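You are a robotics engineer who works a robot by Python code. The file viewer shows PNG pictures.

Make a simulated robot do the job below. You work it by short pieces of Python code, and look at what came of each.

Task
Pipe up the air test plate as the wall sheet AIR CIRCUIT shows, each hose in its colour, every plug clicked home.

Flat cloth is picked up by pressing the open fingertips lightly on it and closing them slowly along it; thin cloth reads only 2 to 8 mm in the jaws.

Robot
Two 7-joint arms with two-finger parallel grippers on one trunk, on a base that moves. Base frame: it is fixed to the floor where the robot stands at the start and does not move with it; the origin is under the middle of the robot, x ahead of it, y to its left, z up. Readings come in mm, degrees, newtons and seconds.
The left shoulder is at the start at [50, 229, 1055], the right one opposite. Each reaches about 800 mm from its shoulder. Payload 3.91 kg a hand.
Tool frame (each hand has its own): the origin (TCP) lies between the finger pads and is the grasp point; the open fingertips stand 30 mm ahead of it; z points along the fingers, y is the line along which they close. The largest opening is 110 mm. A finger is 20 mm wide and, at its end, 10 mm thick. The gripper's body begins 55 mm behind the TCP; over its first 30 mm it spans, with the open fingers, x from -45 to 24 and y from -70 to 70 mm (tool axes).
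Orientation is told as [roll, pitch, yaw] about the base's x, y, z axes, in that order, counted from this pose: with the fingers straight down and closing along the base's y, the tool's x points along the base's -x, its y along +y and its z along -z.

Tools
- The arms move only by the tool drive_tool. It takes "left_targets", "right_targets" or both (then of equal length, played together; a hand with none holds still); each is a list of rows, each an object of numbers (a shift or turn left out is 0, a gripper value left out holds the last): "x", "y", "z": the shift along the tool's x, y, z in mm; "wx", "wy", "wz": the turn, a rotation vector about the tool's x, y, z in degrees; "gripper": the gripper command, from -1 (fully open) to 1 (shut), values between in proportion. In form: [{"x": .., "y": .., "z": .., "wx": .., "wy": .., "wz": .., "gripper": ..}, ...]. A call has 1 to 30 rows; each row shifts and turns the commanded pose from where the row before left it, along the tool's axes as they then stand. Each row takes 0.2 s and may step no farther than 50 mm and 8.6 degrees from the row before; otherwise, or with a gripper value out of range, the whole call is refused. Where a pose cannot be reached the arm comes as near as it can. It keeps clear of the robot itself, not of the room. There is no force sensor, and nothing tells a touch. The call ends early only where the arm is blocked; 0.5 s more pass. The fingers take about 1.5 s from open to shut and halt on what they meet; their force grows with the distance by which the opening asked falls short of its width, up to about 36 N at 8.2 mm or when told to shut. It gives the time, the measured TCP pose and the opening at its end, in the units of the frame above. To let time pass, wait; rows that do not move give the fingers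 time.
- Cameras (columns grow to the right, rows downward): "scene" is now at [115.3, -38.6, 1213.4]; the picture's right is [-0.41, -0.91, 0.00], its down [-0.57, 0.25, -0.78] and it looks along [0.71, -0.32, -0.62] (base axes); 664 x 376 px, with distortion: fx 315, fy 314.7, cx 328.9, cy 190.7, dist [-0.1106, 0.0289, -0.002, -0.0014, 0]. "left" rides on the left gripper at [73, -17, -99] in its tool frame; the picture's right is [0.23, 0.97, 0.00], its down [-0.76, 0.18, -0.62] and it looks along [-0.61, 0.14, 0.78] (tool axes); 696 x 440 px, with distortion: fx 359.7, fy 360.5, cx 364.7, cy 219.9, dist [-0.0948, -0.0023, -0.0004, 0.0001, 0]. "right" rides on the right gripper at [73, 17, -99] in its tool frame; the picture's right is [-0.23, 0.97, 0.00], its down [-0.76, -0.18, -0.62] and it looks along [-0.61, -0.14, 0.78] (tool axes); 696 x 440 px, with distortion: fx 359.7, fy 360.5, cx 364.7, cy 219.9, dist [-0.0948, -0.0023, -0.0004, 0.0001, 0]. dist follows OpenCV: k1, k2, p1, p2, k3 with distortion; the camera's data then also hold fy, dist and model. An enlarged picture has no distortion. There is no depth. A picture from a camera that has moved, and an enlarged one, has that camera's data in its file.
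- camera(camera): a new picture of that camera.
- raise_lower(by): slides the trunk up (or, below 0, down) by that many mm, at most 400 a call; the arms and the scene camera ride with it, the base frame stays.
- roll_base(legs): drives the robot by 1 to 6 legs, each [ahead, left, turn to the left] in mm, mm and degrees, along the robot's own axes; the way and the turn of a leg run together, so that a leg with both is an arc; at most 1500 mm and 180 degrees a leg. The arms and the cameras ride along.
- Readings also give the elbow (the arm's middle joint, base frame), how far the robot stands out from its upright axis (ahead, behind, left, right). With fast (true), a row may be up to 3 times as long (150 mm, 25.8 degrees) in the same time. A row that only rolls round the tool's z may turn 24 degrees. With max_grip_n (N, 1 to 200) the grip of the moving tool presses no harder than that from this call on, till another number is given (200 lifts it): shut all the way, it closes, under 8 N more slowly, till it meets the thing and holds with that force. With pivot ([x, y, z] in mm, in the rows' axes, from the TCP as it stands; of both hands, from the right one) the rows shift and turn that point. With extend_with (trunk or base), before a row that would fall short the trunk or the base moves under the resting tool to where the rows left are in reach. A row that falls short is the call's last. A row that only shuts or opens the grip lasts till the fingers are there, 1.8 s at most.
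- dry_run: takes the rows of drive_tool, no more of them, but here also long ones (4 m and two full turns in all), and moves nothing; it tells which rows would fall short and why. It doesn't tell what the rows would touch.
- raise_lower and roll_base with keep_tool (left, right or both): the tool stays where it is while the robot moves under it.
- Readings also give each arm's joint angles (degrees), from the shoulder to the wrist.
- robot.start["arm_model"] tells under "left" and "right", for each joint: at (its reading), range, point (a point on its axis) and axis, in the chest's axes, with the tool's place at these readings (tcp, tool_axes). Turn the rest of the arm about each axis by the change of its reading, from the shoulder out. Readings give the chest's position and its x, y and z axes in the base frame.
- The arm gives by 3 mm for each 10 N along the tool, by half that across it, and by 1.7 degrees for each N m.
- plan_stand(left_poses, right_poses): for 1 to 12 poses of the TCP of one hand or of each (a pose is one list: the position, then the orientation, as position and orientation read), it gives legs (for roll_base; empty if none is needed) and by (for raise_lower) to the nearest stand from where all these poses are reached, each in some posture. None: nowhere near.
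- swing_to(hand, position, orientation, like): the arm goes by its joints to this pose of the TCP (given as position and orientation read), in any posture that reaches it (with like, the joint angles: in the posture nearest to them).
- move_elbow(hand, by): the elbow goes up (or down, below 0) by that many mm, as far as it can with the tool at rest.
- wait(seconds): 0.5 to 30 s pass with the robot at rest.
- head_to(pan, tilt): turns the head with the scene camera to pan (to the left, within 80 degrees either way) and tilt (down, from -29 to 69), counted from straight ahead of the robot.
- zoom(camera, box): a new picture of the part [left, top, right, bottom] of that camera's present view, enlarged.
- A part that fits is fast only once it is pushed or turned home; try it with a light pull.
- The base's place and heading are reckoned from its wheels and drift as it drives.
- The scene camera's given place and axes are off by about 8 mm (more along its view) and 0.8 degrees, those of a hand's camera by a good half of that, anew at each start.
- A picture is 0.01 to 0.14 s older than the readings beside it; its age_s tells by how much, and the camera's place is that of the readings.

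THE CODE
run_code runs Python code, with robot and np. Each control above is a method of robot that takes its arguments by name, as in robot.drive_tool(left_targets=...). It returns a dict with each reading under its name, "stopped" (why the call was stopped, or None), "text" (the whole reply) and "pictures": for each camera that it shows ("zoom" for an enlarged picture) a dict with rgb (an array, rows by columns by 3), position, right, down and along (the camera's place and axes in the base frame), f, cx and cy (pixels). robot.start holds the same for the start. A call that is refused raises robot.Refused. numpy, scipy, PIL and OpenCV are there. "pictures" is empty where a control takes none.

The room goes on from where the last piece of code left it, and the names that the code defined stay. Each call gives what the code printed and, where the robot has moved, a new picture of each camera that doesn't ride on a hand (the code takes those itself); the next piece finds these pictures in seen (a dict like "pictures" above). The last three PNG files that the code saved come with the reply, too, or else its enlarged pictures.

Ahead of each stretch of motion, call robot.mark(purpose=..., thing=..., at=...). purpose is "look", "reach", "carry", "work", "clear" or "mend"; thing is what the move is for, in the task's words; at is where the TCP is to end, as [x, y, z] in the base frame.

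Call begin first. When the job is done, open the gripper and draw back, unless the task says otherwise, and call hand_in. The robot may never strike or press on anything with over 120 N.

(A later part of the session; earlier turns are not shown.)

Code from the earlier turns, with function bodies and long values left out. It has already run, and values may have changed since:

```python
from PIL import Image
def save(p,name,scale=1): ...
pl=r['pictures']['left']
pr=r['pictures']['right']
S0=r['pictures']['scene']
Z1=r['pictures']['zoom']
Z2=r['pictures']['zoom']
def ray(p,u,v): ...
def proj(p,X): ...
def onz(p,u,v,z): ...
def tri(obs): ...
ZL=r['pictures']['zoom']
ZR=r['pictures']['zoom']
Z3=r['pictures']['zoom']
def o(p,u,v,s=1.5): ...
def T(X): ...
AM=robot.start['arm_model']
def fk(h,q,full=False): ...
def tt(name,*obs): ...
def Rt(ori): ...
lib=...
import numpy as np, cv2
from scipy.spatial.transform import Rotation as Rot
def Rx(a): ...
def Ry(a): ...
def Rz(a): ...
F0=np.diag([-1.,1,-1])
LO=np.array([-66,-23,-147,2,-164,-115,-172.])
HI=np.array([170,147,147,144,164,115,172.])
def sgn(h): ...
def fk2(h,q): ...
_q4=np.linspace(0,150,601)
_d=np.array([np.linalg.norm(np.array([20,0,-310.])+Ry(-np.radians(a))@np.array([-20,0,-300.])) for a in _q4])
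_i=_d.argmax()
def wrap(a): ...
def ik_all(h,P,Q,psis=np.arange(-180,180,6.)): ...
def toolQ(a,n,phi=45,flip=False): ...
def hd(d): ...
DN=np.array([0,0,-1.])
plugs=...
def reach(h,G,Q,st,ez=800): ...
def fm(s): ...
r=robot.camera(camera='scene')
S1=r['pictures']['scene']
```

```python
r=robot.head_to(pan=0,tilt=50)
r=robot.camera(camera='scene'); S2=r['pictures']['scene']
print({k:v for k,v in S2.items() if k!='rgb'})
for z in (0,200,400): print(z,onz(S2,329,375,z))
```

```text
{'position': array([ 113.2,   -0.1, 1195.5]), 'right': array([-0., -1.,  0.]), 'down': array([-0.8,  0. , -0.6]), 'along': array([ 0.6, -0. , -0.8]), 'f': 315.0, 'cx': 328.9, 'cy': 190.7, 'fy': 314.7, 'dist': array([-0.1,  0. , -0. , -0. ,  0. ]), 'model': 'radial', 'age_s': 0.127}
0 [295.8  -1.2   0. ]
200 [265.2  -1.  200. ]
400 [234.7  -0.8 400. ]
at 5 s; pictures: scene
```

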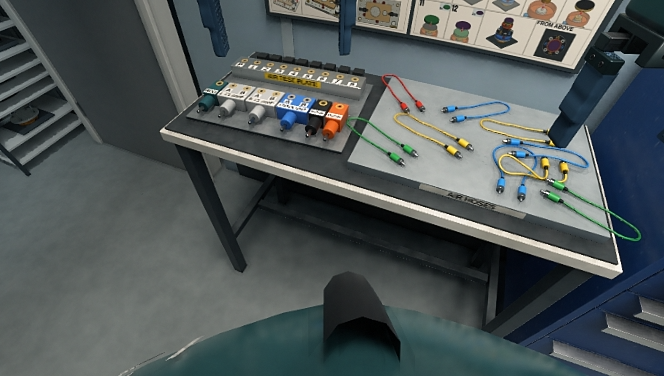

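```python
lib2 = r'''
from scipy.interpolate import PchipInterpolator
from scipy.spatial.transform import Slerp
def Rt(ori): return Rot.from_euler('xyz',ori,degrees=True).as_matrix()@np.diag([-1,1,-1.])
def ori_of(Q): return Rot.from_matrix(Q@np.diag([-1,1,-1.])).as_euler('xyz',degrees=True)
def upd(r):
    global ST
    if 'left_position' in r: ST=r
    return r
def pose(h): return np.array(ST[h+'_position'],float),Rt(ST[h+'_orientation'])
def ang(Q0,Q1): return np.degrees(Rot.from_matrix(Q0.T@Q1).magnitude())
def mkpath(start,wps,v=42.,w=7.5):
    Ps=[start[0]]+[np.array(x[0],float) for x in wps];Qs=[start[1]]+[x[1] for x in wps];ts=[0]
    for i in range(1,len(Ps)):
        vv=wps[i-1][2] if len(wps[i-1])>2 else v
        ts.append(ts[-1]+max(np.linalg.norm(Ps[i]-Ps[i-1])/vv,ang(Qs[i-1],Qs[i])/w,1e-3))
    ts=np.array(ts);Ps=np.array(Ps);sl=Slerp(ts,Rot.from_matrix(np.array(Qs)))
    def f(s):
        t=s*ts[-1];hw=min(0.7,t,ts[-1]-t);tt=np.clip(t+np.linspace(-hw,hw,7),0,ts[-1])
        P=np.array([np.interp(tt,ts,Ps[:,k]).mean() for k in range(3)])
        return P,sl(tt).mean().as_matrix()
    return f,ts[-1]
def prof(n):
    v=np.ones(n)
    if n>=5: v[0]=v[-1]=0.4;v[1]=v[-2]=0.8
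    elif n>=3: v[0]=v[-1]=0.6
    return np.minimum(np.cumsum(v)/v.sum(),1.0)
def plan(left=None,right=None,gl=None,gr=None,v=42.,w=7.5,starts={},nmin=1):
    fs={}
    for h,wp in (('left',left),('right',right)):
        if wp: fs[h]=mkpath(starts.get(h,pose(h)),wp,v,w)
    Tt=max(x[1] for x in fs.values());n=max(nmin,int(np.ceil(Tt+(1.6 if Tt>3 else 0.8 if Tt>2 else 0))))
    while True:
        out={};ok=True;tr={}
        for h,(f,_) in fs.items():
            P0,Q0=f(0);rows=[];tr[h]=[]
            for s in prof(n):
                P,Q=f(s);d=Q0.T@(P-P0);rv=np.degrees(Rot.from_matrix(Q0.T@Q).as_rotvec())
                if np.linalg.norm(d)>49.5 or np.linalg.norm(rv)>8.5: ok=False
                rows.append(dict(zip(('x','y','z','wx','wy','wz'),map(float,np.r_[d,rv]))));P0,Q0=P,Q;tr[h].append((P,Q))
            g=gl if h=='left' else gr
            if g is not None:
                if isinstance(g,tuple): rows[min(n-1,int(g[1]*n))]['gripper']=g[0]
                else: rows[0]['gripper']=g
            out[h+'_targets']=rows
        if ok: return out,tr
        n+=1
def gap2cmd(g): return float(1-2*g/110.)
def run(rows,**kw):
    n=len(next(iter(rows.values())));k=int(np.ceil(n/30));m=int(np.ceil(n/k))
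    for i in range(0,n,m):
        r=upd(robot.drive_tool(**{a:b[i:i+m] for a,b in rows.items()},**kw))
        if r['stopped']: print('STOPPED',r['stopped']); break
    return r
def dry(rows):
    n=len(next(iter(rows.values())))
    if n>30:
        rr={}
        for a,b in rows.items():
            o_=[]
            for i in range(0,n,2):
                P=np.zeros(3);Q=np.eye(3)
                for x in b[i:i+2]:
                    P=P+Q@np.array([x['x'],x['y'],x['z']]);Q=Q@Rot.from_rotvec(np.radians([x['wx'],x['wy'],x['wz']])).as_matrix()
                o_.append(dict(zip(('x','y','z','wx','wy','wz'),map(float,np.r_[P,np.degrees(Rot.from_matrix(Q).as_rotvec())]))))
            rr[a]=o_
        rows=rr
    r=robot.dry_run(**rows); print(n,'rows:',r['text']); return r
'''
open('lib2.py','w').write(lib2); exec(lib2)
ST=robot.start
PR,QR=pose('right');PL,QL=pose('left')
Qr1=toolQ(hd(-150),DN,45); Ql1=toolQ(DN,hd(-15),45)
rows,tr=plan(right=[(np.array([300,-270,1060.]),Qr1)],left=[(np.array([430,330,1040.]),Ql1)])
d=dry(rows); print(d.keys())
for h,(P,Q) in (('right',tr['right'][-1]),('left',tr['left'][-1])):
    sol=ik_all(h,P-np.array([0,0,1055]),Q,np.arange(-30,181,15.))
    for s in sol: print(h,round(s[0]),s[1],s[2],s[3])
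```

```text
9 rows: every row is in reach
dict_keys(['stopped', 'text', 'every row is in reach', 'pictures'])
right 1 135.0 [ 151.2   32.3 -144.4  107.6  144.7 -114.3   12.4] [ 193.6 -384.7  227.2]
right 1 135.0 [ 151.2   32.3 -144.4  107.6  -35.3  114.3 -167.6] [ 193.6 -384.7  227.2]
left 4 30.0 [  39.7   47.4    8.9  126.9   65.3 -111.3   16.9] [ 197.8  459.2 -147.1]
left 4 30.0 [  39.7   47.4    8.9  126.9 -114.7  111.3 -163.1] [ 197.8  459.2 -147.1]
left 16 45.0 [ 37.3  60.5   3.7 126.9  73.  -98.6  21.9] [ 157.6  499.5 -108.5]
left 14 45.0 [  37.3   60.5    3.7  126.9 -107.    98.6 -158.1] [ 157.6  499.5 -108.5]
left 17 60.0 [ 37.1  73.7  -3.3 126.9  79.4 -85.4  25.1] [119.  526.3 -58.1]
left 17 60.0 [  37.1   73.7   -3.3  126.9 -100.6   85.4 -154.9] [119.  526.3 -58.1]
left 17 75.0 [ 63.4  86.5 -36.5 126.9  85.4 -71.9  27. ] [ 84.8 537.7   0.6]
left 17 75.0 [  63.4   86.5  -36.5  126.9  -94.6   71.9 -153. ] [ 84.8 537.7   0.6]
left 17 90.0 [ 11.4 100.7   8.7 126.9  91.6 -58.3  27.3] [ 57.4 533.   63.5]
left 17 90.0 [  11.4  100.7    8.7  126.9  -88.4   58.3 -152.7] [ 57.4 533.   63.5]
left 17 105.0 [ 14.3 113.9  -1.2 126.9  98.9 -44.8  25.8] [ 38.5 512.5 126.4]
left 17 105.0 [  14.3  113.9   -1.2  126.9  -81.1   44.8 -154.2] [ 38.5 512.5 126.4]
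left 17 120.0 [ 12.5 127.1  -6.8 126.9 109.6 -31.6  20.3] [ 29.4 477.6 185.1]
left 12 120.0 [  12.5  127.1   -6.8  126.9  -70.4   31.6 -159.7] [ 29.4 477.6 185.1]
left 7 135.0 [  9.4 140.2 -11.7 126.9 130.1 -19.7   4.7] [ 30.8 430.7 235.4]
at 5 s; pictures: scene
```

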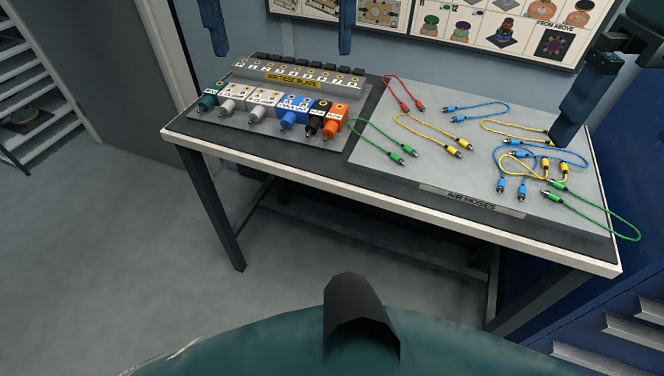

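```python
def reach(h,G,Q,st,ez=830,br=-1,al=False):
    u0,v0,h0,zs=st;R=Rz(-np.radians(h0));P=G-Q@np.array([-5.7,0,25.7])
    sol=ik_all(h,R@(P-np.array([u0,v0,zs])),R@Q,np.arange(-30,181,10.))
    sol=[s for s in sol if s[3][2]+zs>ez and s[3][1]*sgn(h)>90 and s[2][5]*br>0]
    if al: return sol
    if not sol: return None
    return max(sol,key=lambda s:s[0])
plugs['red']=((778,77),-147)
print('   '*7,list(plugs))
for u0 in (260,320):
 for v0 in (170,240,300):
  for zs in (1000,1080,1160):
    st=(u0,v0,-3,zs)
    a=[fm(reach('right',np.array([*p,742.]),toolQ(hd(d),DN),st)) for p,d in plugs.values()]
    b=[fm(reach('right',np.array([804,v,797.]),toolQ(DN,hd(65)),st)) for v in (529,490,410,213)]
    d=[fm(reach('left',np.array([679,v,797.]),toolQ(DN,hd(-20)),st)) for v in (529,410,330,213)]
    print(st,''.join(a),'| Rvalve',''.join(b),'| Ldev',''.join(d))
st=(290,240,-3,1080)
for k,(p,d) in plugs.items():
    sol=reach('right',np.array([*p,742.]),toolQ(hd(d),DN),st,al=True)
    if sol: print(k,[s[1] for s in sol][::max(1,len(sol)-1)],max(sol,key=lambda s:s[0])[1:])
for v in (529,410,213):
    sol=reach('right',np.array([804,v,797.]),toolQ(DN,hd(65)),st,al=True)
    if sol: print(v,[s[1] for s in sol][::max(1,len(sol)-1)],max(sol,key=lambda s:s[0])[1:])
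    sol=reach('left',np.array([679,v,797.]),toolQ(DN,hd(-20)),st,al=True)
    if sol: print('L',v,[s[1] for s in sol][::max(1,len(sol)-1)],max(sol,key=lambda s:s[0])[1:])
```

```text
['red', 'y1', 'b1', 'b2', 'y2', 'y3', 'g1', 'b3', 'g2']
(260, 170, -3, 1000)  -- 14 17 28 20 21 18 14 33 | Rvalve  -- -- 11 47 | Ldev  12  0 --  5
(260, 170, -3, 1080)  -- 15 15 31 25 29 18 19 40 | Rvalve  -- -- 10 45 | Ldev  17  6  4 11
(260, 170, -3, 1160)  -- 18 -- 32 33 40 17 24 47 | Rvalve  -- --  4 42 | Ldev  27 16 15 21
(260, 240, -3, 1000)  -- 11  7 20 24 32 15 12 29 | Rvalve   0  9 25 50 | Ldev   3 --  1 14
(260, 240, -3, 1080)  -- 16 -- 23 31 37 19 18 37 | Rvalve  --  7 24 55 | Ldev   9  4  7 19
(260, 240, -3, 1160)  -- 19 -- -- 39 50 17 22 39 | Rvalve  --  2 20 52 | Ldev  20 15 17 28
(260, 300, -3, 1000)  -- 11 --  8 30 25 13  8 27 | Rvalve  14 21 36 49 | Ldev  -- --  6 23
(260, 300, -3, 1080)  -- 16 -- -- 37 29 17 14 30 | Rvalve  12 20 34 54 | Ldev   5  6 12 28
(260, 300, -3, 1160)  -- 20 -- -- 28 44 17 20 32 | Rvalve   7 16 31 59 | Ldev  16 16 22 34
(320, 170, -3, 1000)   2 13 25 30 16 13 19 16 33 | Rvalve  -- -- 16 39 | Ldev   3 -- -- --
(320, 170, -3, 1080)  -- 18 28 34 21 21 19 21 30 | Rvalve  -- -- 15 44 | Ldev   9 -- --  2
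(320, 170, -3, 1160)  -- 17 29 37 28 32 20 26 35 | Rvalve  -- -- 13 48 | Ldev  19  8  7 13
(320, 240, -3, 1000)   7 13 21 22 21 24 18 11 30 | Rvalve   6 14 29 35 | Ldev  -- -- --  5
(320, 240, -3, 1080)   8 16 24 26 27 32 17 16 29 | Rvalve   5 13 28 40 | Ldev   1 -- -- 11
(320, 240, -3, 1160)  -- 17 22 29 34 43 20 27 38 | Rvalve   1 11 26 48 | Ldev  12  7  9 21
(320, 300, -3, 1000)   6 12 15 16 27 28 17 12 25 | Rvalve  18 25 40 34 | Ldev  -- -- -- 16
(320, 300, -3, 1080)  11 15 17 19 33 42 15 18 30 | Rvalve  17 25 39 38 | Ldev  -- --  4 21
(320, 300, -3, 1160)  10 17 -- -- 40 44 20 22 33 | Rvalve  15 22 36 47 | Ldev   8  8 14 30
y1 [np.float64(100.0), np.float64(140.0)] (np.float64(120.0), array([  92.6,   25.7, -128.5,   91.9,   95. ,  -97.4,    3.9]), array([ 336.5, -349.2,    0.6]))
b1 [np.float64(50.0), np.float64(130.0)] (np.float64(110.0), array([  76.3,   29.9, -106.9,   31.5,  138.3,  -97.9,   46.9]), array([ 318.9, -367.1,  -71.6]))
b2 [np.float64(50.0), np.float64(130.0)] (np.float64(110.0), array([  72.3,   61.3, -100.4,   53.6,  138.8,  -87.8,   54.7]), array([ 207. , -491.6,  -53.8]))
y2 [np.float64(-30.0), np.float64(130.0)] (np.float64(110.0), array([  81.3,   45.5, -111.4,   69.9,   53.7,  -85.9,  -53.6]), array([ 276.8, -437.1,  -42. ]))
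y3 [np.float64(50.0), np.float64(180.0)] (np.float64(120.0), array([  40. ,   95.4,  -79.9,  108.3,   39.3,   -8.3, -133.9]), array([  46.4, -539.5,    9.8]))
g1 [np.float64(100.0), np.float64(140.0)] (np.float64(120.0), array([  93.3,    9.6, -128.9,   99.2,  106. ,  -93.1,   21.3]), array([ 358.5, -265.4,    5.4]))
b3 [np.float64(90.0), np.float64(130.0)] (np.float64(120.0), array([  91.8,   55.4, -128.1,   83.2,  117.3,  -94.3,   24.2]), array([ 239.5, -475.1,   -6.3]))
g2 [np.float64(40.0), np.float64(180.0)] (np.float64(90.0), array([-30.9,  70.6,  18.2,  80.5, 121.6, -78.4,  78.7]), array([  16.5, -523.5,  -93. ]))
529 [np.float64(50.0), np.float64(100.0)] (np.float64(80.0), array([ 72.4, -20.6, -92.7,  47.8,  73.1, -36.8,   3.2]), array([ 319.6, -101.1,  -86.3]))
L 529 [np.float64(50.0), np.float64(170.0)] (np.float64(50.0), array([-29.7,  35.4,  21.2, 138.6,  45.5, -65.3,  -2.2]), array([ -56.8,  414.6, -225. ]))
410 [np.float64(0.0), np.float64(150.0)] (np.float64(80.0), array([ 71.7,   3.8, -90.6,  76.7,  66. , -39.5,   9.3]), array([ 344.8, -229.3,  -97.9]))
213 [np.float64(30.0), np.float64(140.0)] (np.float64(50.0), array([ 42.5,  26.8, -49.3,  96.6,  64.3, -62.7, -21.1]), array([ 251.1, -355.1, -200.4]))
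L 213 [np.float64(50.0), np.float64(160.0)] (np.float64(50.0), array([ 39.5,  21.8, -76.8, 128.6,   3.3, -94.8,  66.2]), array([ 241.3,  326. , -224.7]))
at 5 s; pictures: none, as the robot has not moved
```

```python
print('   '*7,list(plugs))
for h0 in (10,20,30):
 for u0 in (200,250,300):
  for v0 in (140,220):
   for zs in (1060,1140):
    st=(u0,v0,h0,zs)
    a=[fm(reach('right',np.array([*p,742.]),toolQ(hd(d),DN),st)) for p,d in plugs.values()]
    b=[fm(reach('right',np.array([804,v,797.]),toolQ(DN,hd(65)),st)) for v in (529,490,410,213)]
    d=[fm(reach('left',np.array([679,v,797.]),toolQ(DN,hd(-20),40),st)) for v in (529,410,330,213)]
    print(st,''.join(a),'| Rvalve',''.join(b),'| Ldev',''.join(d))
```

```text
['red', 'y1', 'b1', 'b2', 'y2', 'y3', 'g1', 'b3', 'g2']
(200, 140, 10, 1060)  -- 13 15 30 23 26 15 17 30 | Rvalve  -- -- 18 54 | Ldev  39 28 26 30
(200, 140, 10, 1140)  -- 18 -- 32 30 36 18 26 38 | Rvalve  -- -- 12 51 | Ldev  46 35 33 37
(200, 220, 10, 1060)  -- 14 -- 22 31 38 17 16 26 | Rvalve   6 18 35 56 | Ldev  31 26 28 36
(200, 220, 10, 1140)  -- 19 -- 15 37 42 17 20 36 | Rvalve  -- 12 31 62 | Ldev  38 33 35 36
(250, 140, 10, 1060)  -- 16 26 32 20 19 20 20 25 | Rvalve  --  4 24 48 | Ldev  29 18 15 20
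(250, 140, 10, 1140)  -- 18 27 36 26 29 18 25 28 | Rvalve  -- -- 20 56 | Ldev  36 25 23 27
(250, 220, 10, 1060)   4 16 20 25 26 31 17 14 23 | Rvalve  15 24 39 43 | Ldev  21 15 17 28
(250, 220, 10, 1140)  -- 18 17 27 33 41 19 25 28 | Rvalve  10 20 36 50 | Ldev  28 23 25 35
(300, 140, 10, 1060)   8 17 32 35 17 12 19 24 24 | Rvalve  --  9 26 37 | Ldev  21  8  6 10
(300, 140, 10, 1140)  -- 18 35 39 23 24 22 28 24 | Rvalve  --  5 24 44 | Ldev  28 17 14 19
(300, 220, 10, 1060)  13 13 25 27 23 25 18 16 25 | Rvalve  19 26 41 31 | Ldev  11  6  8 19
(300, 220, 10, 1140)  14 16 28 30 29 35 21 28 24 | Rvalve  16 24 39 39 | Ldev  19 14 16 27
(200, 140, 20, 1060)  -- 15 22 32 23 23 19 18 26 | Rvalve  -- 17 36 50 | Ldev  48 37 35 39
(200, 140, 20, 1140)  -- 20 22 35 30 33 18 28 27 | Rvalve  --  5 32 58 | Ldev  55 44 42 38
(200, 220, 20, 1060)  -- 15 16 24 32 33 16 12 23 | Rvalve  28 36 51 46 | Ldev  40 35 37 25
(200, 220, 20, 1140)  -- 21 -- 23 37 46 18 22 26 | Rvalve  23 32 48 53 | Ldev  47 42 43 25
(250, 140, 20, 1060)   7 15 30 30 19 17 18 21 22 | Rvalve  12 23 39 38 | Ldev  37 26 24 28
(250, 140, 20, 1140)  -- 17 32 38 27 27 22 30 24 | Rvalve   4 18 36 46 | Ldev  44 34 31 35
(250, 220, 20, 1060)  11 11 24 24 26 29 16 28 20 | Rvalve  31 39 52 34 | Ldev  29 24 26 27
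(250, 220, 20, 1140)  14 18 25 29 36 40 21 26 22 | Rvalve  28 36 51 41 | Ldev  36 31 33 28
(300, 140, 20, 1060)  13 14 34 23 17 12 22 30 17 | Rvalve  16 25 40 27 | Ldev  28 16 13 18
(300, 140, 20, 1140)  15 19 38 29 25 23 21 36 19 | Rvalve  12 22 38 35 | Ldev  35 24 21 25
(300, 220, 20, 1060)  13 11 28 20 24 25 21 38 15 | Rvalve  33 40 41 23 | Ldev  19 13 15 26
(300, 220, 20, 1140)  18 17 31 29 34 36 20 28 18 | Rvalve  30 38 49 31 | Ldev  27 21 23 31
(200, 140, 30, 1060)   6 12 25 21 22 22 16 31 20 | Rvalve  27 37 53 40 | Ldev  59 48 44 27
(200, 140, 30, 1140)  -- 20 26 33 33 33 20 29 23 | Rvalve  21 32 49 48 | Ldev  57 50 42 26
(200, 220, 30, 1060)   9  9 18 16 38 28 14 30 15 | Rvalve  45 53 52 37 | Ldev  50 44 33 14
(200, 220, 30, 1140)  11 22 18 23 40 43 19 29 19 | Rvalve  41 49 60 45 | Ldev  53 42 32 14
(250, 140, 30, 1060)  13 12 31 24 22 17 20 35 16 | Rvalve  31 39 54 29 | Ldev  47 36 33 31
(250, 140, 30, 1140)  16 18 33 25 31 28 24 28 19 | Rvalve  27 36 51 37 | Ldev  54 43 40 32
(250, 220, 30, 1060)  12 10 25 20 39 26 18 34 10 | Rvalve  47 54 41 26 | Ldev  38 33 34 18
(250, 220, 30, 1140)  16 19 27 22 37 29 23 39 15 | Rvalve  44 51 49 34 | Ldev  45 40 37 19
(300, 140, 30, 1060)  17 16 35 25 35 13 22 26 11 | Rvalve  32 40 45 19 | Ldev  36 25 22 25
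(300, 140, 30, 1140)  21 21 38 18 29 18 22 36 15 | Rvalve  29 37 52 27 | Ldev  43 32 29 32
(300, 220, 30, 1060)  17 12 25 24 40 23 15 35  6 | Rvalve  47 45 32 16 | Ldev  28 22 23 20
(300, 220, 30, 1140)  22 17 33 16 41 24 21 41 13 | Rvalve  45 52 39 24 | Ldev  35 29 30 23
at 5 s; pictures: none, as the robot has not moved
```

```python
def sols(h,P,Q,C,hdg=0,psis=np.arange(30,151,15.),br=-1):
    R=Rz(-np.radians(hdg));return [s for s in ik_all(h,R@(np.array(P)-np.array(C)),R@Q,psis) if s[2][5]*br>0]
C=np.array([0,0,1140.])
PR1=np.array([380,-220,1000.]);QR1=toolQ(hd(-160),DN,68)
PL1=np.array([430,330,1020.]);QL1=toolQ(DN,hd(-40),40)
for h,P,Q in (('right',PR1,QR1),('left',PL1,QL1)):
    q0=np.array(ST[h+'_joint angles'])
    for s in sols(h,P,Q,C):
        tr=np.array([fk2(h,q0+(s[2]-q0)*t)[0] for t in np.linspace(0,1,21)])+C
        dl=tr[-1]-tr[0];dl/=np.linalg.norm(dl);e=tr-tr[0];tt_=np.clip(e@dl,0,np.linalg.norm(tr[-1]-tr[0]));dev=np.linalg.norm(e-np.outer(tt_,dl),axis=1).max()
        print(h,round(s[0]),s[1],s[2],s[3],'dev',round(dev),tr.min(0),tr.max(0))
print(ori_of(QR1),ori_of(QL1))
```

```text
right 5 90.0 [  94.7   47.   -89.4  105.8  108.7 -109.9   41.9] [ 275.4 -442.    18.8] dev 265 [ 318.8 -379.4  983.9] [ 567.1 -215.8 1288.1]
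right 16 105.0 [ 111.4   44.9 -110.7  105.8  116.4  -98.7   37.1] [ 269.3 -434.6   78.3] dev 251 [ 318.8 -349.6  983. ] [ 569.8 -200.8 1276.5]
right 18 120.0 [ 125.1   39.  -129.2  105.8  124.8  -88.2   30.9] [ 262.4 -412.   133.8] dev 236 [ 318.8 -316.7  978.1] [ 568.4 -168.9 1265.4]
right 6 120.0 [-54.9 141.   50.8 105.8 124.8 -88.2  30.9] [ 262.4 -412.   133.8] dev 270 [ 318.8 -267.2  999. ] [ 564.9  -77.4 1232.2]
right 3 135.0 [ 134.9   30.4 -144.2  105.8  134.5  -78.9   23.1] [ 255.  -375.8  181.5] dev 226 [ 318.8 -287.2  968.4] [ 560.9 -122.8 1255.6]
left 10 30.0 [  20.5   41.8   16.6  120.2   72.  -104.9  -15.7] [ 147.4  440.  -206.1] dev 275 [ 349.4  -59.3 1020. ] [ 588.7  330.  1416.6]
left 23 45.0 [ 15.7  54.2  12.4 120.2  79.7 -92.1 -12.5] [ 116.8  483.  -165.8] dev 258 [ 356.8  -42.  1020. ] [ 584.7  330.  1384.9]
left 24 60.0 [ 10.9  66.8   8.7 120.2  86.7 -79.1 -10.9] [  92.   515.2 -113.3] dev 242 [ 363.3  -23.9 1020. ] [ 577.   330.1 1355. ]
left 24 75.0 [  5.1  79.5   6.5 120.2  93.9 -65.9 -11. ] [ 74.6 534.2 -52.2] dev 228 [ 368.5   -4.9 1020. ] [ 565.9  339.6 1327.1]
left 24 90.0 [ 18.8  92.4 -15.1 120.2 102.2 -52.8 -13.2] [ 65.8 538.9  13.5] dev 210 [ 370.3   10.8 1020. ] [ 556.   336.4 1308. ]
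left 24 105.0 [  2.6 105.1  -6.9 120.2 113.2 -40.3 -18.7] [ 66.2 529.   79.1] dev 206 [ 372.5   26.1 1020. ] [ 540.   361.3 1285.5]
left 24 120.0 [ -2.5 117.7  -9.9 120.2 130.5 -29.  -30.9] [ 75.8 505.  140.2] dev 206 [ 370.7   37.7 1020. ] [ 527.3  384.7 1274. ]
left 3 135.0 [ -7.2 130.3 -13.9 120.2 161.1 -21.4 -56.7] [ 93.9 468.7 192.7] dev 221 [ 365.    44.8 1020. ] [ 520.3  422.5 1275.8]
left 4 150.0 [ -12.1  142.6  -18.3  120.2 -157.8  -21.8  -92.9] [119.3 422.4 233. ] dev 188 [ 414.    47.6 1010.9] [ 562.8  501.6 1170.4]
[ 0. 22. 20.] [  0. -40. -40.]
at 5 s; pictures: none, as the robot has not moved
```

```python
robot.mark(purpose='reach',thing='red hose',at=PR1.tolist())
r=upd(robot.raise_lower(by=85)); print(r['chest position'],r['stopped'])
try:
    r=upd(robot.swing_to(hand='left',position=PL1.tolist(),orientation=ori_of(QL1).tolist(),like=[10,85,-5,120,98,-60,-12])); print(r['text'])
except robot.Refused as e: print('refused',e)
```

```text
[0.4, -0.1, 1140.0] None
t: 11.4
left_position: [428.3, 329.1, 1020.2]
left_orientation: [0.0, -40.0, -40.1]
left_finger_gap: 110.0
left_joint angles: [22.1, 92.3, -18.7, 120.3, 102.0, -52.6, -13.2]
left_elbow: [66.9, 538.2, 1152.0]
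right_position: [319.5, -267.0, 1135.3]
right_orientation: [0.2, 0.0, 0.0]
right_finger_gap: 110.2
right_joint angles: [-9.4, 126.5, 33.8, 122.7, -48.6, 86.5, -134.4]
right_elbow: [97.0, -471.5, 1327.7]
trunk travel left (down, up): [-360.0, 143.0]
robot x, y, heading: [-0.9, -1.0, -0.0]
stands out: [492.0, 295.0, 601.0, 545.0]
chest position: [0.0, 0.2, 1142.0]
chest axes: [[1.0, 0.0, 0.0001], [0.0, 1.0, 0.0], [-0.0001, 0.0, 1.0]]
head pan, tilt: [-0.1, 49.9]
at 11 s; pictures: scene
```

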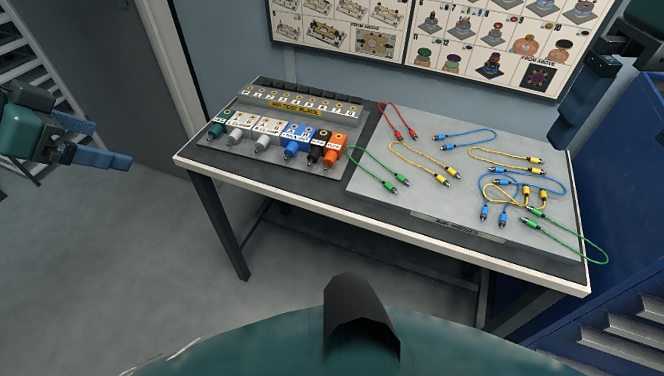

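```python
LOG=[]
def cam(c,box=None):
    r=robot.zoom(camera=c,box=[float(x) for x in box]) if box is not None else robot.camera(camera=c)
    p=r['pictures']['zoom' if box is not None else c]; p=dict(p); p['cam']=c; p['st']={k:v for k,v in ST.items() if k not in('pictures','text','arm_model')}; p['id']=len(LOG); LOG.append(p); return p
S3=cam('scene'); S3a=cam('scene',[195,75,375,175]); S3b=cam('scene',[350,90,620,270]); R3=cam('right'); L3=cam('left')
try:
    r=upd(robot.swing_to(hand='right',position=PR1.tolist(),orientation=ori_of(QR1).tolist(),like=[118,42,-120,106,120,-93,34])); print(r['text'])
except robot.Refused as e: print('refused',e)
R4=cam('right'); save(R4,'r.png',1.3); save(L3,'l.png')
```

```text
t: 16.8
left_position: [430.6, 329.7, 1020.1]
left_orientation: [0.1, -40.1, -40.1]
left_finger_gap: 110.0
left_joint angles: [17.9, 92.7, -14.5, 120.2, 102.5, -52.4, -13.4]
left_elbow: [65.6, 540.1, 1155.8]
right_position: [380.8, -220.3, 999.3]
right_orientation: [-0.1, 22.1, 19.9]
right_finger_gap: 110.2
right_joint angles: [116.1, 43.4, -117.0, 105.8, 118.9, -95.4, 35.3]
right_elbow: [266.7, -431.5, 1237.4]
trunk travel left (down, up): [-360.0, 143.0]
robot x, y, heading: [-0.9, -1.0, -0.0]
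stands out: [503.0, 295.0, 601.0, 500.0]
chest position: [-0.1, 0.6, 1138.6]
chest axes: [[1.0, 0.0, -0.0001], [0.0, 1.0, 0.0], [0.0001, 0.0, 1.0]]
head pan, tilt: [-0.1, 49.9]
at 17 s; pictures: scene, r.png, l.png
```

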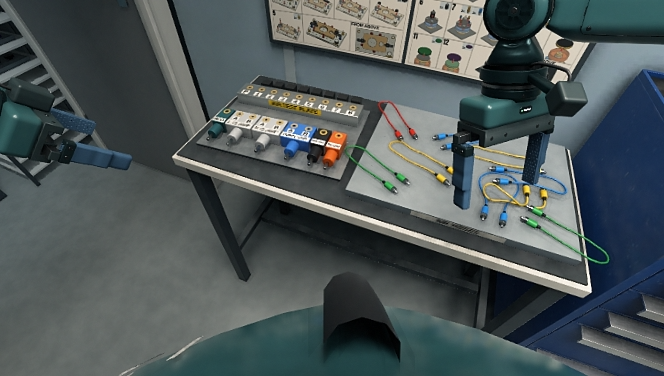

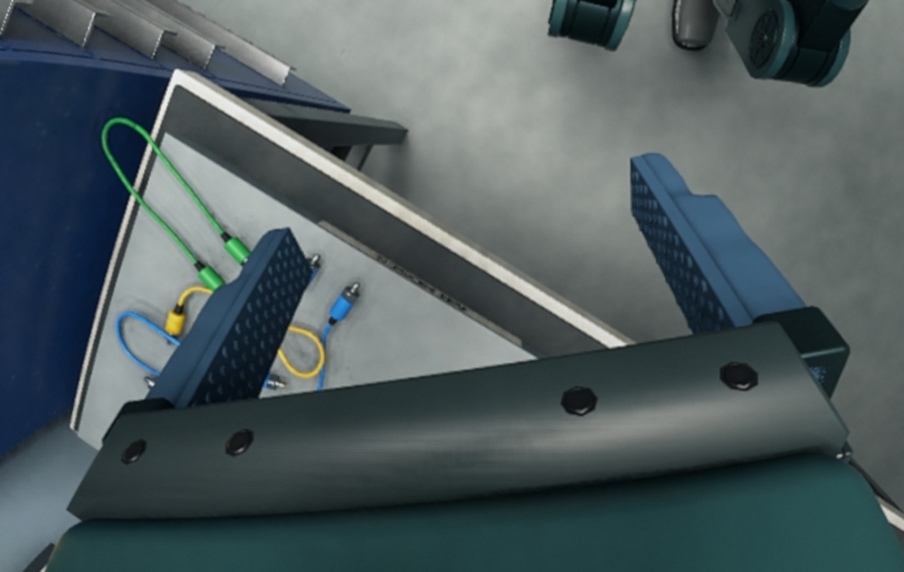

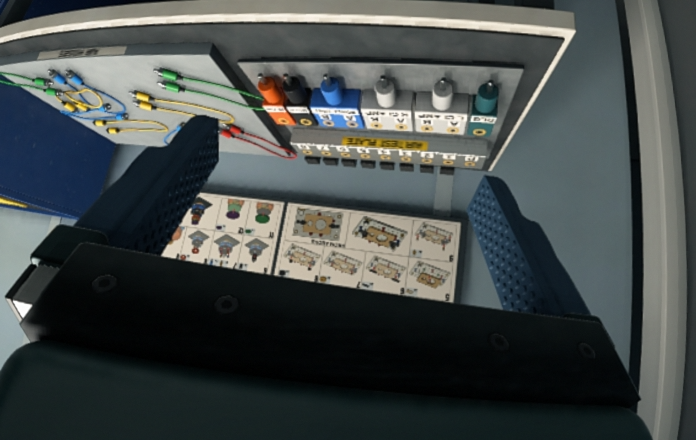

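```python
for z in (50,150,250):
    print(z,[onz(*o(R4,u,v,1.3),z) for u,v in [(552,36),(615,50),(690,50),(755,78),(830,86)]])
L3a=cam('left',[140,160,490,330]); save(L3a,'l.png',1.4)
S4a=cam('scene',[250,0,480,110]); save(S4a,'z1.png',1.4)
```

```text
50 [array([ 114.7, -174.5,   50. ]), array([123.2, -39.7,  50. ]), array([ 97.9, 115.6,  50. ]), array([128.1, 266.4,  50. ]), array([110.4, 438.1,  50. ])]
150 [array([ 136.2, -178.2,  150. ]), array([143.9, -56.1, 150. ]), array([121. ,  84.6, 150. ]), array([148.4, 221.3, 150. ]), array([132.3, 376.9, 150. ])]
250 [array([ 157.7, -182. ,  250. ]), array([164.7, -72.5, 250. ]), array([144.1,  53.7, 250. ]), array([168.6, 176.3, 250. ]), array([154.3, 315.8, 250. ])]
at 17 s; pictures: l.png, z1.png
```

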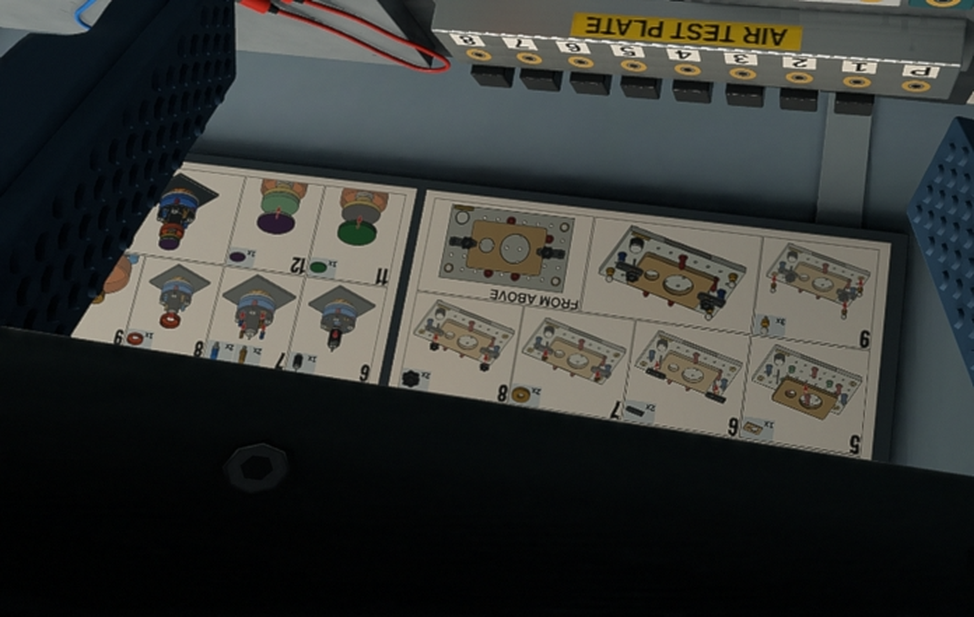

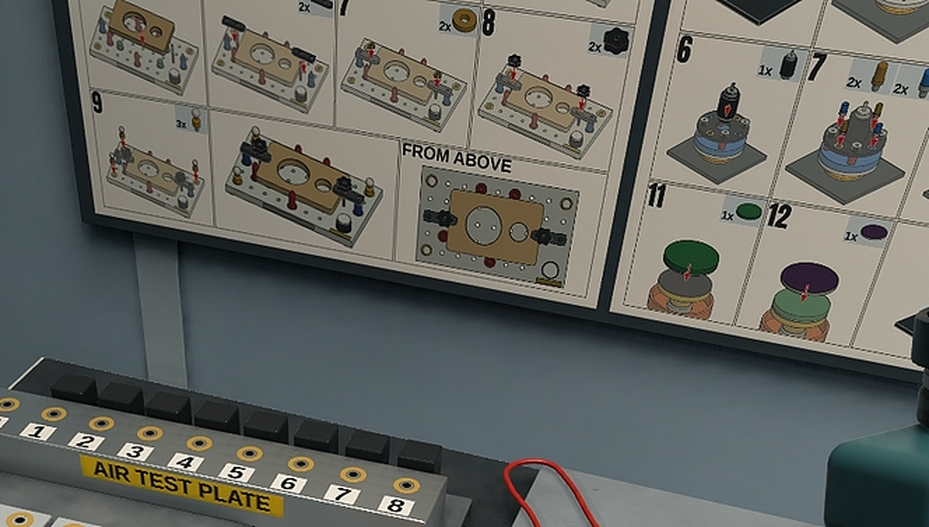

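```python
tt('sheet corner',o(S4a,598,309,1.4),o(L3a,427,190,1.4))
tt('sheet corner2',o(S4a,96,214,1.4),o(L3a,892,243,1.4))
tt('green11',o(S4a,691,256,1.4),o(L3a,357,233,1.4))
tt('port8',o(S4a,407,485,1.4),o(L3a,479,55,1.4))
tt('port1',o(S4a,53,414,1.4),o(L3a,856,82,1.4))
tt('redloop',o(S4a,520,462,1.4),o(L3a,440,70,1.4))
robot.mark(purpose='reach',thing='red hose',at=[690,-96,1000])
r=upd(robot.roll_base(legs=[[310,125,0]])); print(r['text'])
```

```text
sheet corner [948.3 120.1 856.8] [2.7, 2.7]
sheet corner2 [964.2 522.  858.3] [3.3, 3.3]
green11 [944.   65.2 904. ] [1.6, 1.6]
port8 [793.8 211.2 790.3] [2.6, 2.6]
port1 [787.4 479.8 794. ] [3.0, 3.0]
redloop [870.1 147.2 774.3] [2.4, 2.4]
t: 19.2
left_position: [737.4, 451.7, 1020.3]
left_orientation: [0.2, -40.1, -40.4]
left_finger_gap: 110.0
left_joint angles: [18.0, 92.7, -14.5, 120.2, 102.5, -52.4, -13.4]
left_elbow: [371.6, 661.1, 1154.4]
right_position: [683.5, -98.5, 999.6]
right_orientation: [0.0, 22.1, 19.8]
right_finger_gap: 110.2
right_joint angles: [116.1, 43.4, -116.9, 105.8, 118.9, -95.3, 35.2]
right_elbow: [567.7, -307.0, 1234.1]
trunk travel left (down, up): [-360.0, 143.0]
robot x, y, heading: [304.3, 119.3, -0.3]
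stands out: [503.0, 295.0, 601.0, 500.0]
chest position: [305.7, 123.5, 1138.5]
chest axes: [[1.0, -0.0053, -0.0002], [0.0053, 1.0, -0.0001], [0.0002, 0.0001, 1.0]]
head pan, tilt: [-0.1, 49.9]
at 19 s; pictures: scene
```

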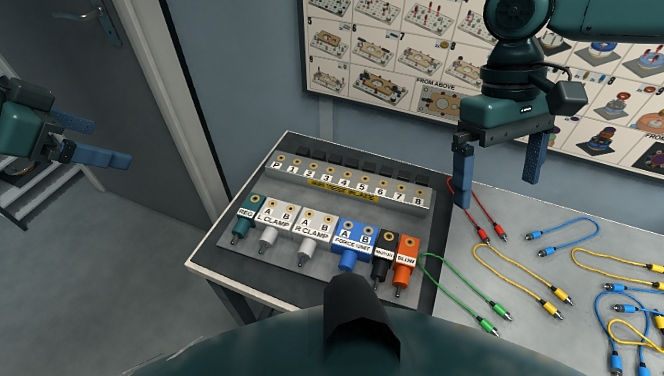

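```python
robot.mark(purpose='look',thing='air test plate and hoses',at=ST['right_position'])
r=upd(robot.head_to(pan=-22,tilt=45))
S5=cam('scene'); R5=cam('right'); L5=cam('left'); save(R5,'r.png'); save(L5,'l.png')
print(r['left_position'],r['right_position'],r['robot x, y, heading'],r['chest position'])
```

```text
[737.6, 451.8, 1020.4] [683.8, -98.4, 999.8] [304.7, 119.5, -0.3] [305.9, 123.6, 1138.5]
at 21 s; pictures: scene, r.png, l.png
```

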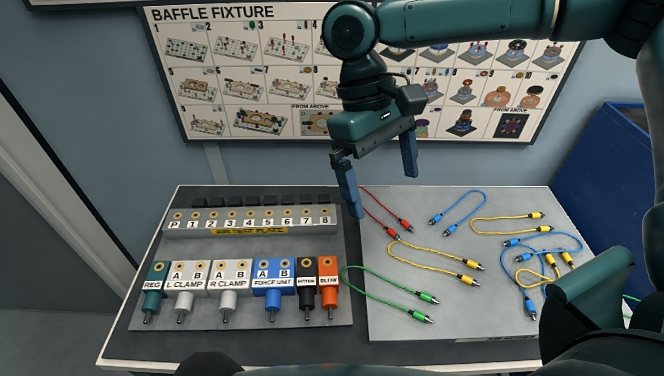

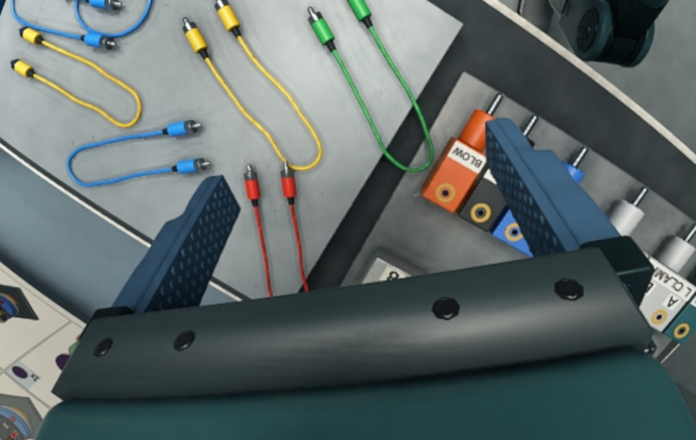

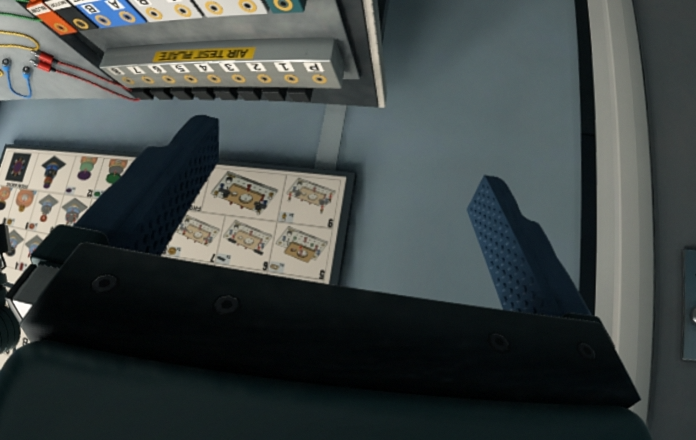

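```python
lib3 = r'''
from scipy.optimize import least_squares
from scipy.ndimage import map_coordinates, gaussian_filter
VN=['P','1','2','3','4','5','6','7','8'];DNM=['REG','LA','LB','RA','RB','FA','FB','MOTOR','BLOW']
def cor(p,cal=None):
    c=(cal or CAL)[p['cam']];R=np.stack([p['right'],p['down'],p['along']],1).astype(float)
    u_,_,vt=np.linalg.svd(R);R=u_@vt
    q=dict(p);q['position']=np.array(p['position'])+R@c[:3];R=R@Rot.from_rotvec(np.radians(c[3:6])).as_matrix()
    q['right'],q['down'],q['along']=R.T;return q
def port(k,pl=None):
    x,y,z,yw,sp,du,dv,dz=PLT if pl is None else pl
    Uu=hd(yw);Vv=hd(yw+90)
    if k in DNM: return np.array([x,y,z])+Vv*sp*(4-DNM.index(k))
    return np.array([x,y,z+dz])+Uu*du+Vv*(dv+sp*(4-VN.index(k)))
def goldness(rgb):
    a=rgb.astype(float)+8;R,G,B=a[...,0],a[...,1],a[...,2]
    hsv=cv2.cvtColor(rgb.astype(np.uint8),cv2.COLOR_RGB2HSV).astype(float)
    return (hsv[...,0]>14)&(hsv[...,0]<30)&(hsv[...,1]>75)&(hsv[...,2]>60)
def find_ring(p,X,tol=12,pc=None):
    pc=pc or cor(p);th=np.linspace(0,2*np.pi,48,endpoint=False)
    if (X-pc['position'])@pc['along']<30: return None
    ring=proj(pc,X+9*np.stack([np.cos(th),np.sin(th),0*th],1));c=proj(pc,X)[0];rad=np.linalg.norm(ring-c,axis=1).max()
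    H,W=p['rgb'].shape[:2]
    if not(0<c[0]<W and 0<c[1]<H): return None
    if 'gold' not in p: p['gold']=cv2.morphologyEx(goldness(p['rgb']).astype(np.uint8),cv2.MORPH_CLOSE,np.ones((2,2),np.uint8)) if False else goldness(p['rgb']).astype(np.uint8)
    cs,_=cv2.findContours(p['gold'],cv2.RETR_EXTERNAL,cv2.CHAIN_APPROX_NONE);A0=cv2.contourArea(ring.astype(np.float32));best=None
    for cc in cs:
        if len(cc)<16: continue
        hull=cv2.convexHull(cc);A=cv2.contourArea(hull)
        if not 0.6*A0<A<1.5*A0: continue
        pts=cc[:,0].astype(float)
        if pts.min()<1 or pts[:,0].max()>W-2 or pts[:,1].max()>H-2: continue
        (ex,ey),(a,b),an=cv2.fitEllipse(cc)
        if abs(np.pi*a*b/4/A-1)>0.08 or cv2.contourArea(cc)<0.9*A: continue
        d=np.hypot(ex-c[0],ey-c[1])/rad*9
        if d<tol and (best is None or d<best[0]): best=(d,ex,ey,A/A0)
    return best
'''
open('lib3.py','w').write(lib3); exec(lib3)
CAL={'scene':np.zeros(6),'left':np.zeros(6),'right':np.zeros(6)}
PLT=np.array([764.4,125.4,780,-19.4,39.7,125,0,0])
S5a=cam('scene',[140,200,250,275]);S5b=cam('scene',[240,200,350,275])
R5a=cam('right',[410,150,560,260]);R5b=cam('right',[596,280,696,350]);L5a=cam('left',[40,0,200,100]);L5b=cam('left',[180,0,340,100])
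for p,c in ((Z3,'scene'),(ZL,'left'),(ZR,'right'),(Z1,'scene'),(Z2,'scene'),(pl,'left'),(pr,'right'),(S0,'scene')): p['cam']=c
def show_rings(p):
    im=np.ascontiguousarray(p['rgb']).astype(np.uint8).copy();res={}
    for k in VN+DNM:
        b=find_ring(p,port(k),tol=19);c=proj(cor(p),port(k))[0]
        cv2.drawMarker(im,(int(c[0]),int(c[1])),(255,0,0),cv2.MARKER_CROSS,8)
        if b: res[k]=b[1:3];cv2.drawMarker(im,(int(round(b[1])),int(round(b[2]))),(0,255,0),cv2.MARKER_TILTED_CROSS,8);cv2.putText(im,k,(int(b[1])+8,int(b[2])-8),0,0.5,(0,255,0),1)
    return im,res
def mosaic(ims,name,cols=2,sc=1.0):
    H=max(i.shape[0] for i in ims);W=max(i.shape[1] for i in ims);n=len(ims);rows=(n+cols-1)//cols
    M=np.zeros((H*rows,W*cols,3),np.uint8)
    for i,im in enumerate(ims): M[(i//cols)*H:(i//cols)*H+im.shape[0],(i%cols)*W:(i%cols)*W+im.shape[1]]=im
    if sc!=1: M=cv2.resize(M,None,fx=sc,fy=sc,interpolation=cv2.INTER_AREA if sc<1 else cv2.INTER_CUBIC)
    Image.fromarray(M).save(name)
PICS=[Z3,ZL,S3a,L3a,S5a,S5b,R5a,R5b,L5a,L5b]
outs=[show_rings(p) for p in PICS]
for x in outs: print(list(x[1]))
mosaic([x[0] for x in outs[4:]],'m.png',sc=0.9)
```

```text
['P', '1', '2', '3', '4', '5', '6', '7', '8', 'REG', 'LA', 'LB', 'RA', 'RB', 'FA', 'FB', 'MOTOR', 'BLOW']
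['RA', 'RB', 'FA', 'FB', 'MOTOR', 'BLOW']
['P', '1', '2', '3', '4', '5', '6', '7', '8', 'REG', 'LA', 'LB', 'RA', 'RB', 'FA', 'FB', 'MOTOR', 'BLOW']
['P', '1', '2', '3', '4', '5', '6', '7', '8']
['P', '1', '2', '3', '4', 'REG', 'LA', 'LB', 'RA', 'RB']
['4', '5', '6', '7', '8', 'RB', 'FA', 'FB', 'MOTOR', 'BLOW']
['MOTOR', 'BLOW']
['REG', 'LA']
['5', '6', '7', '8', 'RA', 'RB', 'FA', 'FB', 'MOTOR', 'BLOW']
['P', '1', '2', '3', '4', '5', 'REG', 'LA', 'LB']
at 21 s; pictures: m.png
```

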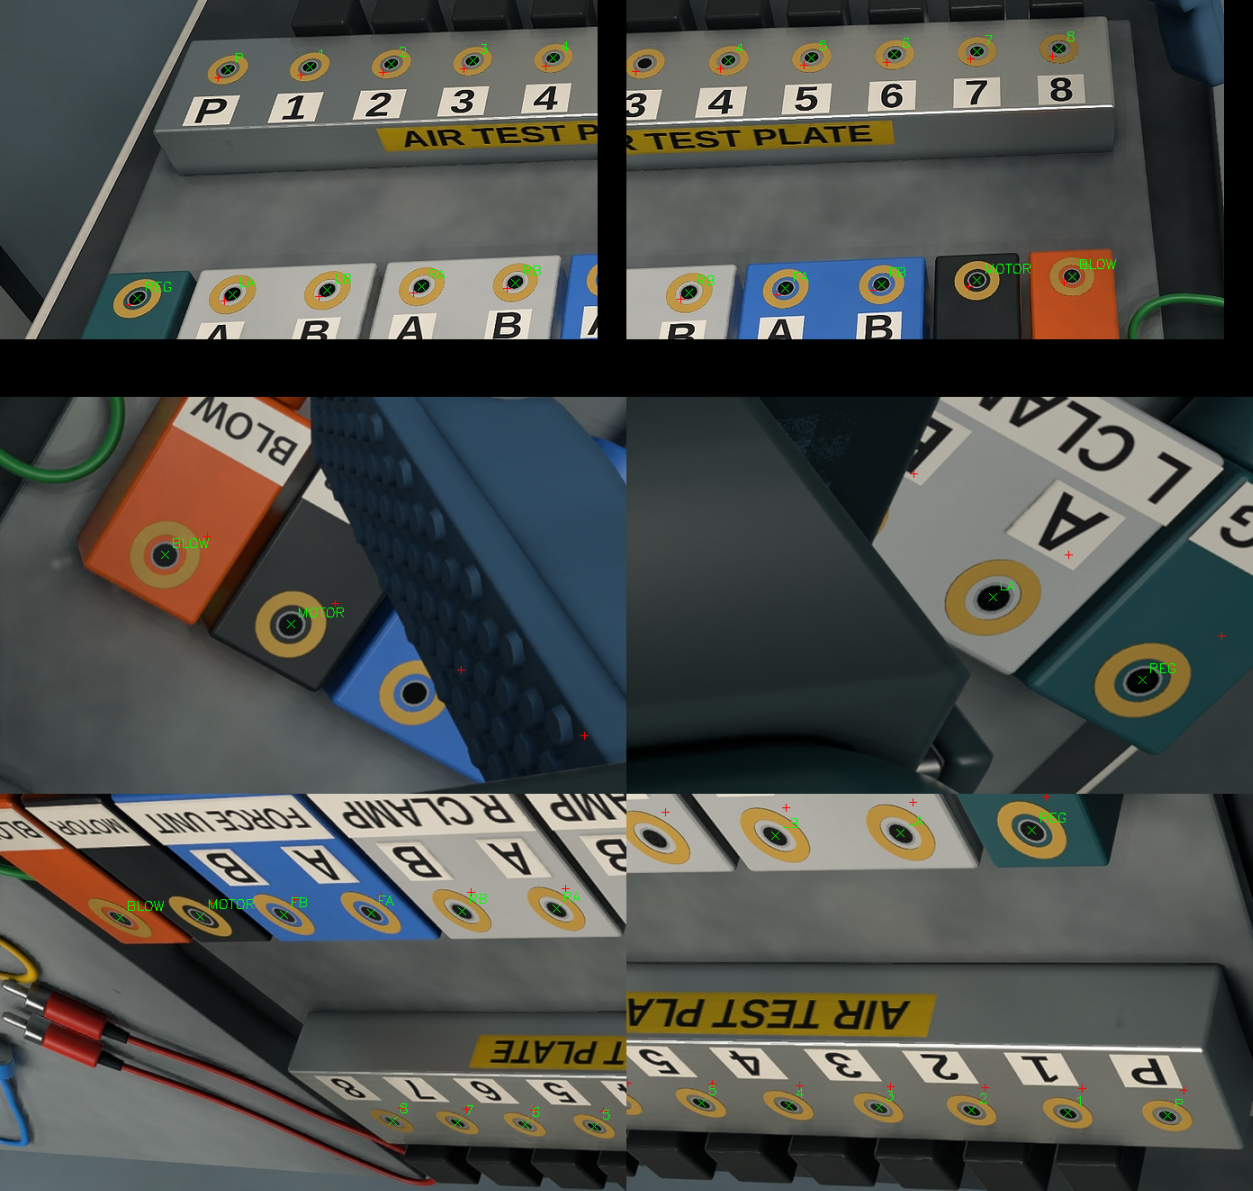

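```python
lib4 = r'''
def pkey(p): return (p['cam'],)+tuple(np.round(p['position'],1))+tuple(np.round(p['along'],3))
def xform(p,d):
    q=dict(p);R=Rz(np.radians(d[2]));c=np.array([300,120,0.])
    q['position']=R@(p['position']-c)+c+np.array([d[0],d[1],0])
    for k in('right','down','along'):q[k]=R@p[k]
    return q
def nudge(p,d):
    q=dict(p);q['position']=p['position']+d[:3];R=Rot.from_rotvec(np.radians(d[3:])).as_matrix()
    for k in('right','down','along'):q[k]=R@p[k]
    return q
def bundle(OBS,sp=0.3,sr=0.06,verbose=True,free_pts=None):
    global CAL,PLT,OFF,PTS
    keys=sorted({pkey(p) for p,_ in OBS},key=str);names=sorted({k for _,d in OBS for k in d if k not in VN+DNM})
    cams=['scene','left','right'];sig={'scene':[6,6,8,.6,.6,.6],'left':[3.5]*3+[.35]*3,'right':[3.5]*3+[.35]*3}
    x0=np.r_[PLT,np.concatenate([CAL[c] for c in cams]),OFF,np.zeros(6*len(keys)),np.array([PTS[n] for n in names]).ravel()]
    base=[{k:v for k,v in p.items() if k not in('rgb','gold')} for p,_ in OBS];ki=[keys.index(pkey(p)) for p,_ in OBS];nk=29+6*len(keys)
    def f(x,det=False):
        pl=x[:8];cal={c:x[8+6*i:14+6*i] for i,c in enumerate(cams)};res=[];dd=[]
        for (p0,d),p,j in zip(OBS,base,ki):
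            pc=nudge(cor(p,cal),x[29+6*j:35+6*j])
            if p.get('pre'): pc=xform(pc,x[26:29])
            X=np.array([port(k,pl) if k in VN+DNM else x[nk+3*names.index(k):nk+3*names.index(k)+3] for k in d])
            e=proj(pc,X)-np.array(list(d.values()));s=np.array([0.35 if k in VN+DNM else 1.0 for k in d])[:,None]*max(1,p['f']/1200)
            res.append((e/s).ravel());dd.append((p['cam'],len(d),round(float(np.sqrt((e**2).mean())),2),x[29+6*j:35+6*j]))
        if det: return dd
        for c in cams: res.append(cal[c]/sig[c])
        res.append(x[26:29]/[10,10,1.]);res.append((x[29:nk].reshape(-1,6)/([sp]*3+[sr]*3)).ravel())
        return np.concatenate(res)
    s=least_squares(f,x0,loss='soft_l1',f_scale=3,x_scale='jac',max_nfev=30);x=s.x
    PLT=x[:8];CAL={c:x[8+6*i:14+6*i] for i,c in enumerate(cams)};OFF=x[26:29]
    for i,n in enumerate(names): PTS[n]=x[nk+3*i:nk+3*i+3]
    sd=np.sqrt(np.diag(np.linalg.pinv(s.jac.T@s.jac)))
    with np.printoptions(precision=2):
        print('cost',round(s.cost,1),'PLT',PLT,'sd',sd[:8]);print('OFF',OFF)
        for i,c in enumerate(cams): print(c,CAL[c],'sd',sd[8+6*i:14+6*i])
        if verbose:
            for d in f(x,True): print(*d)
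'''
open('lib4.py','w').write(lib4); exec(lib4)
for p in (Z3,ZL,S3a,L3a,ZR,Z1,Z2,S3b,R4,R3,S4a): p['pre']=True
OBS=[(p,x[1]) for p,x in zip(PICS,outs)]
OFF=np.zeros(3);PTS={}
bundle(OBS)
```

```text
cost 28.7 PLT [765.97 122.78 778.74 -19.79  39.9  128.51   0.15  -0.78] sd [1.19 1.66 1.92 0.13 0.12 0.41 0.13 0.26]
OFF [-3.22  0.86 -0.17]
scene [-3.26  2.76 -2.57  0.25  0.33  0.21] sd [1.74 1.88 2.11 0.11 0.11 0.09]
left [ 2.2  -1.91 -4.56  0.29  0.68 -0.15] sd [1.74 1.98 1.7  0.1  0.13 0.06]
right [ 5.9  -2.51  0.08  0.28  0.47 -0.73] sd [1.85 2.26 2.02 0.3  0.22 0.14]
scene 18 0.1 [ 0.21 -0.09  0.07 -0.11 -0.06 -0.06]
left 6 0.1 [ 0.09  0.27 -0.    0.09 -0.03  0.04]
scene 18 0.11 [-0.18 -0.15  0.21 -0.   -0.08 -0.03]
left 9 0.12 [-0.14 -0.05  0.1  -0.04 -0.01 -0.06]
scene 10 0.15 [-0.03  0.27 -0.32  0.02  0.09 -0.01]
scene 10 0.19 [-0.03  0.27 -0.32  0.02  0.09 -0.01]
right 2 0.06 [-0.01  0.01  0.01 -0.01  0.01  0.02]
right 2 0.19 [-0.01  0.01  0.01 -0.01  0.01  0.02]
left 10 0.12 [-0.14 -0.07 -0.01  0.03  0.07  0.03]
left 9 0.12 [-0.14 -0.07 -0.01  0.03  0.07  0.03]
at 21 s; pictures: none, as the robot has not moved
```

```python
R5c=cam('right',[215,150,325,220]);S5c=cam('scene',[350,205,460,267]);save(R5c,'z1.png',1.5);save(S5c,'z2.png',1.5)
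L5c=cam('left',[430,160,600,330]);S5d=cam('scene',[310,130,440,230]);mosaic([L5c['rgb'],S5d['rgb']],'z3.png',sc=1.1)
```

```text
at 21 s; pictures: z1.png, z2.png, z3.png
```

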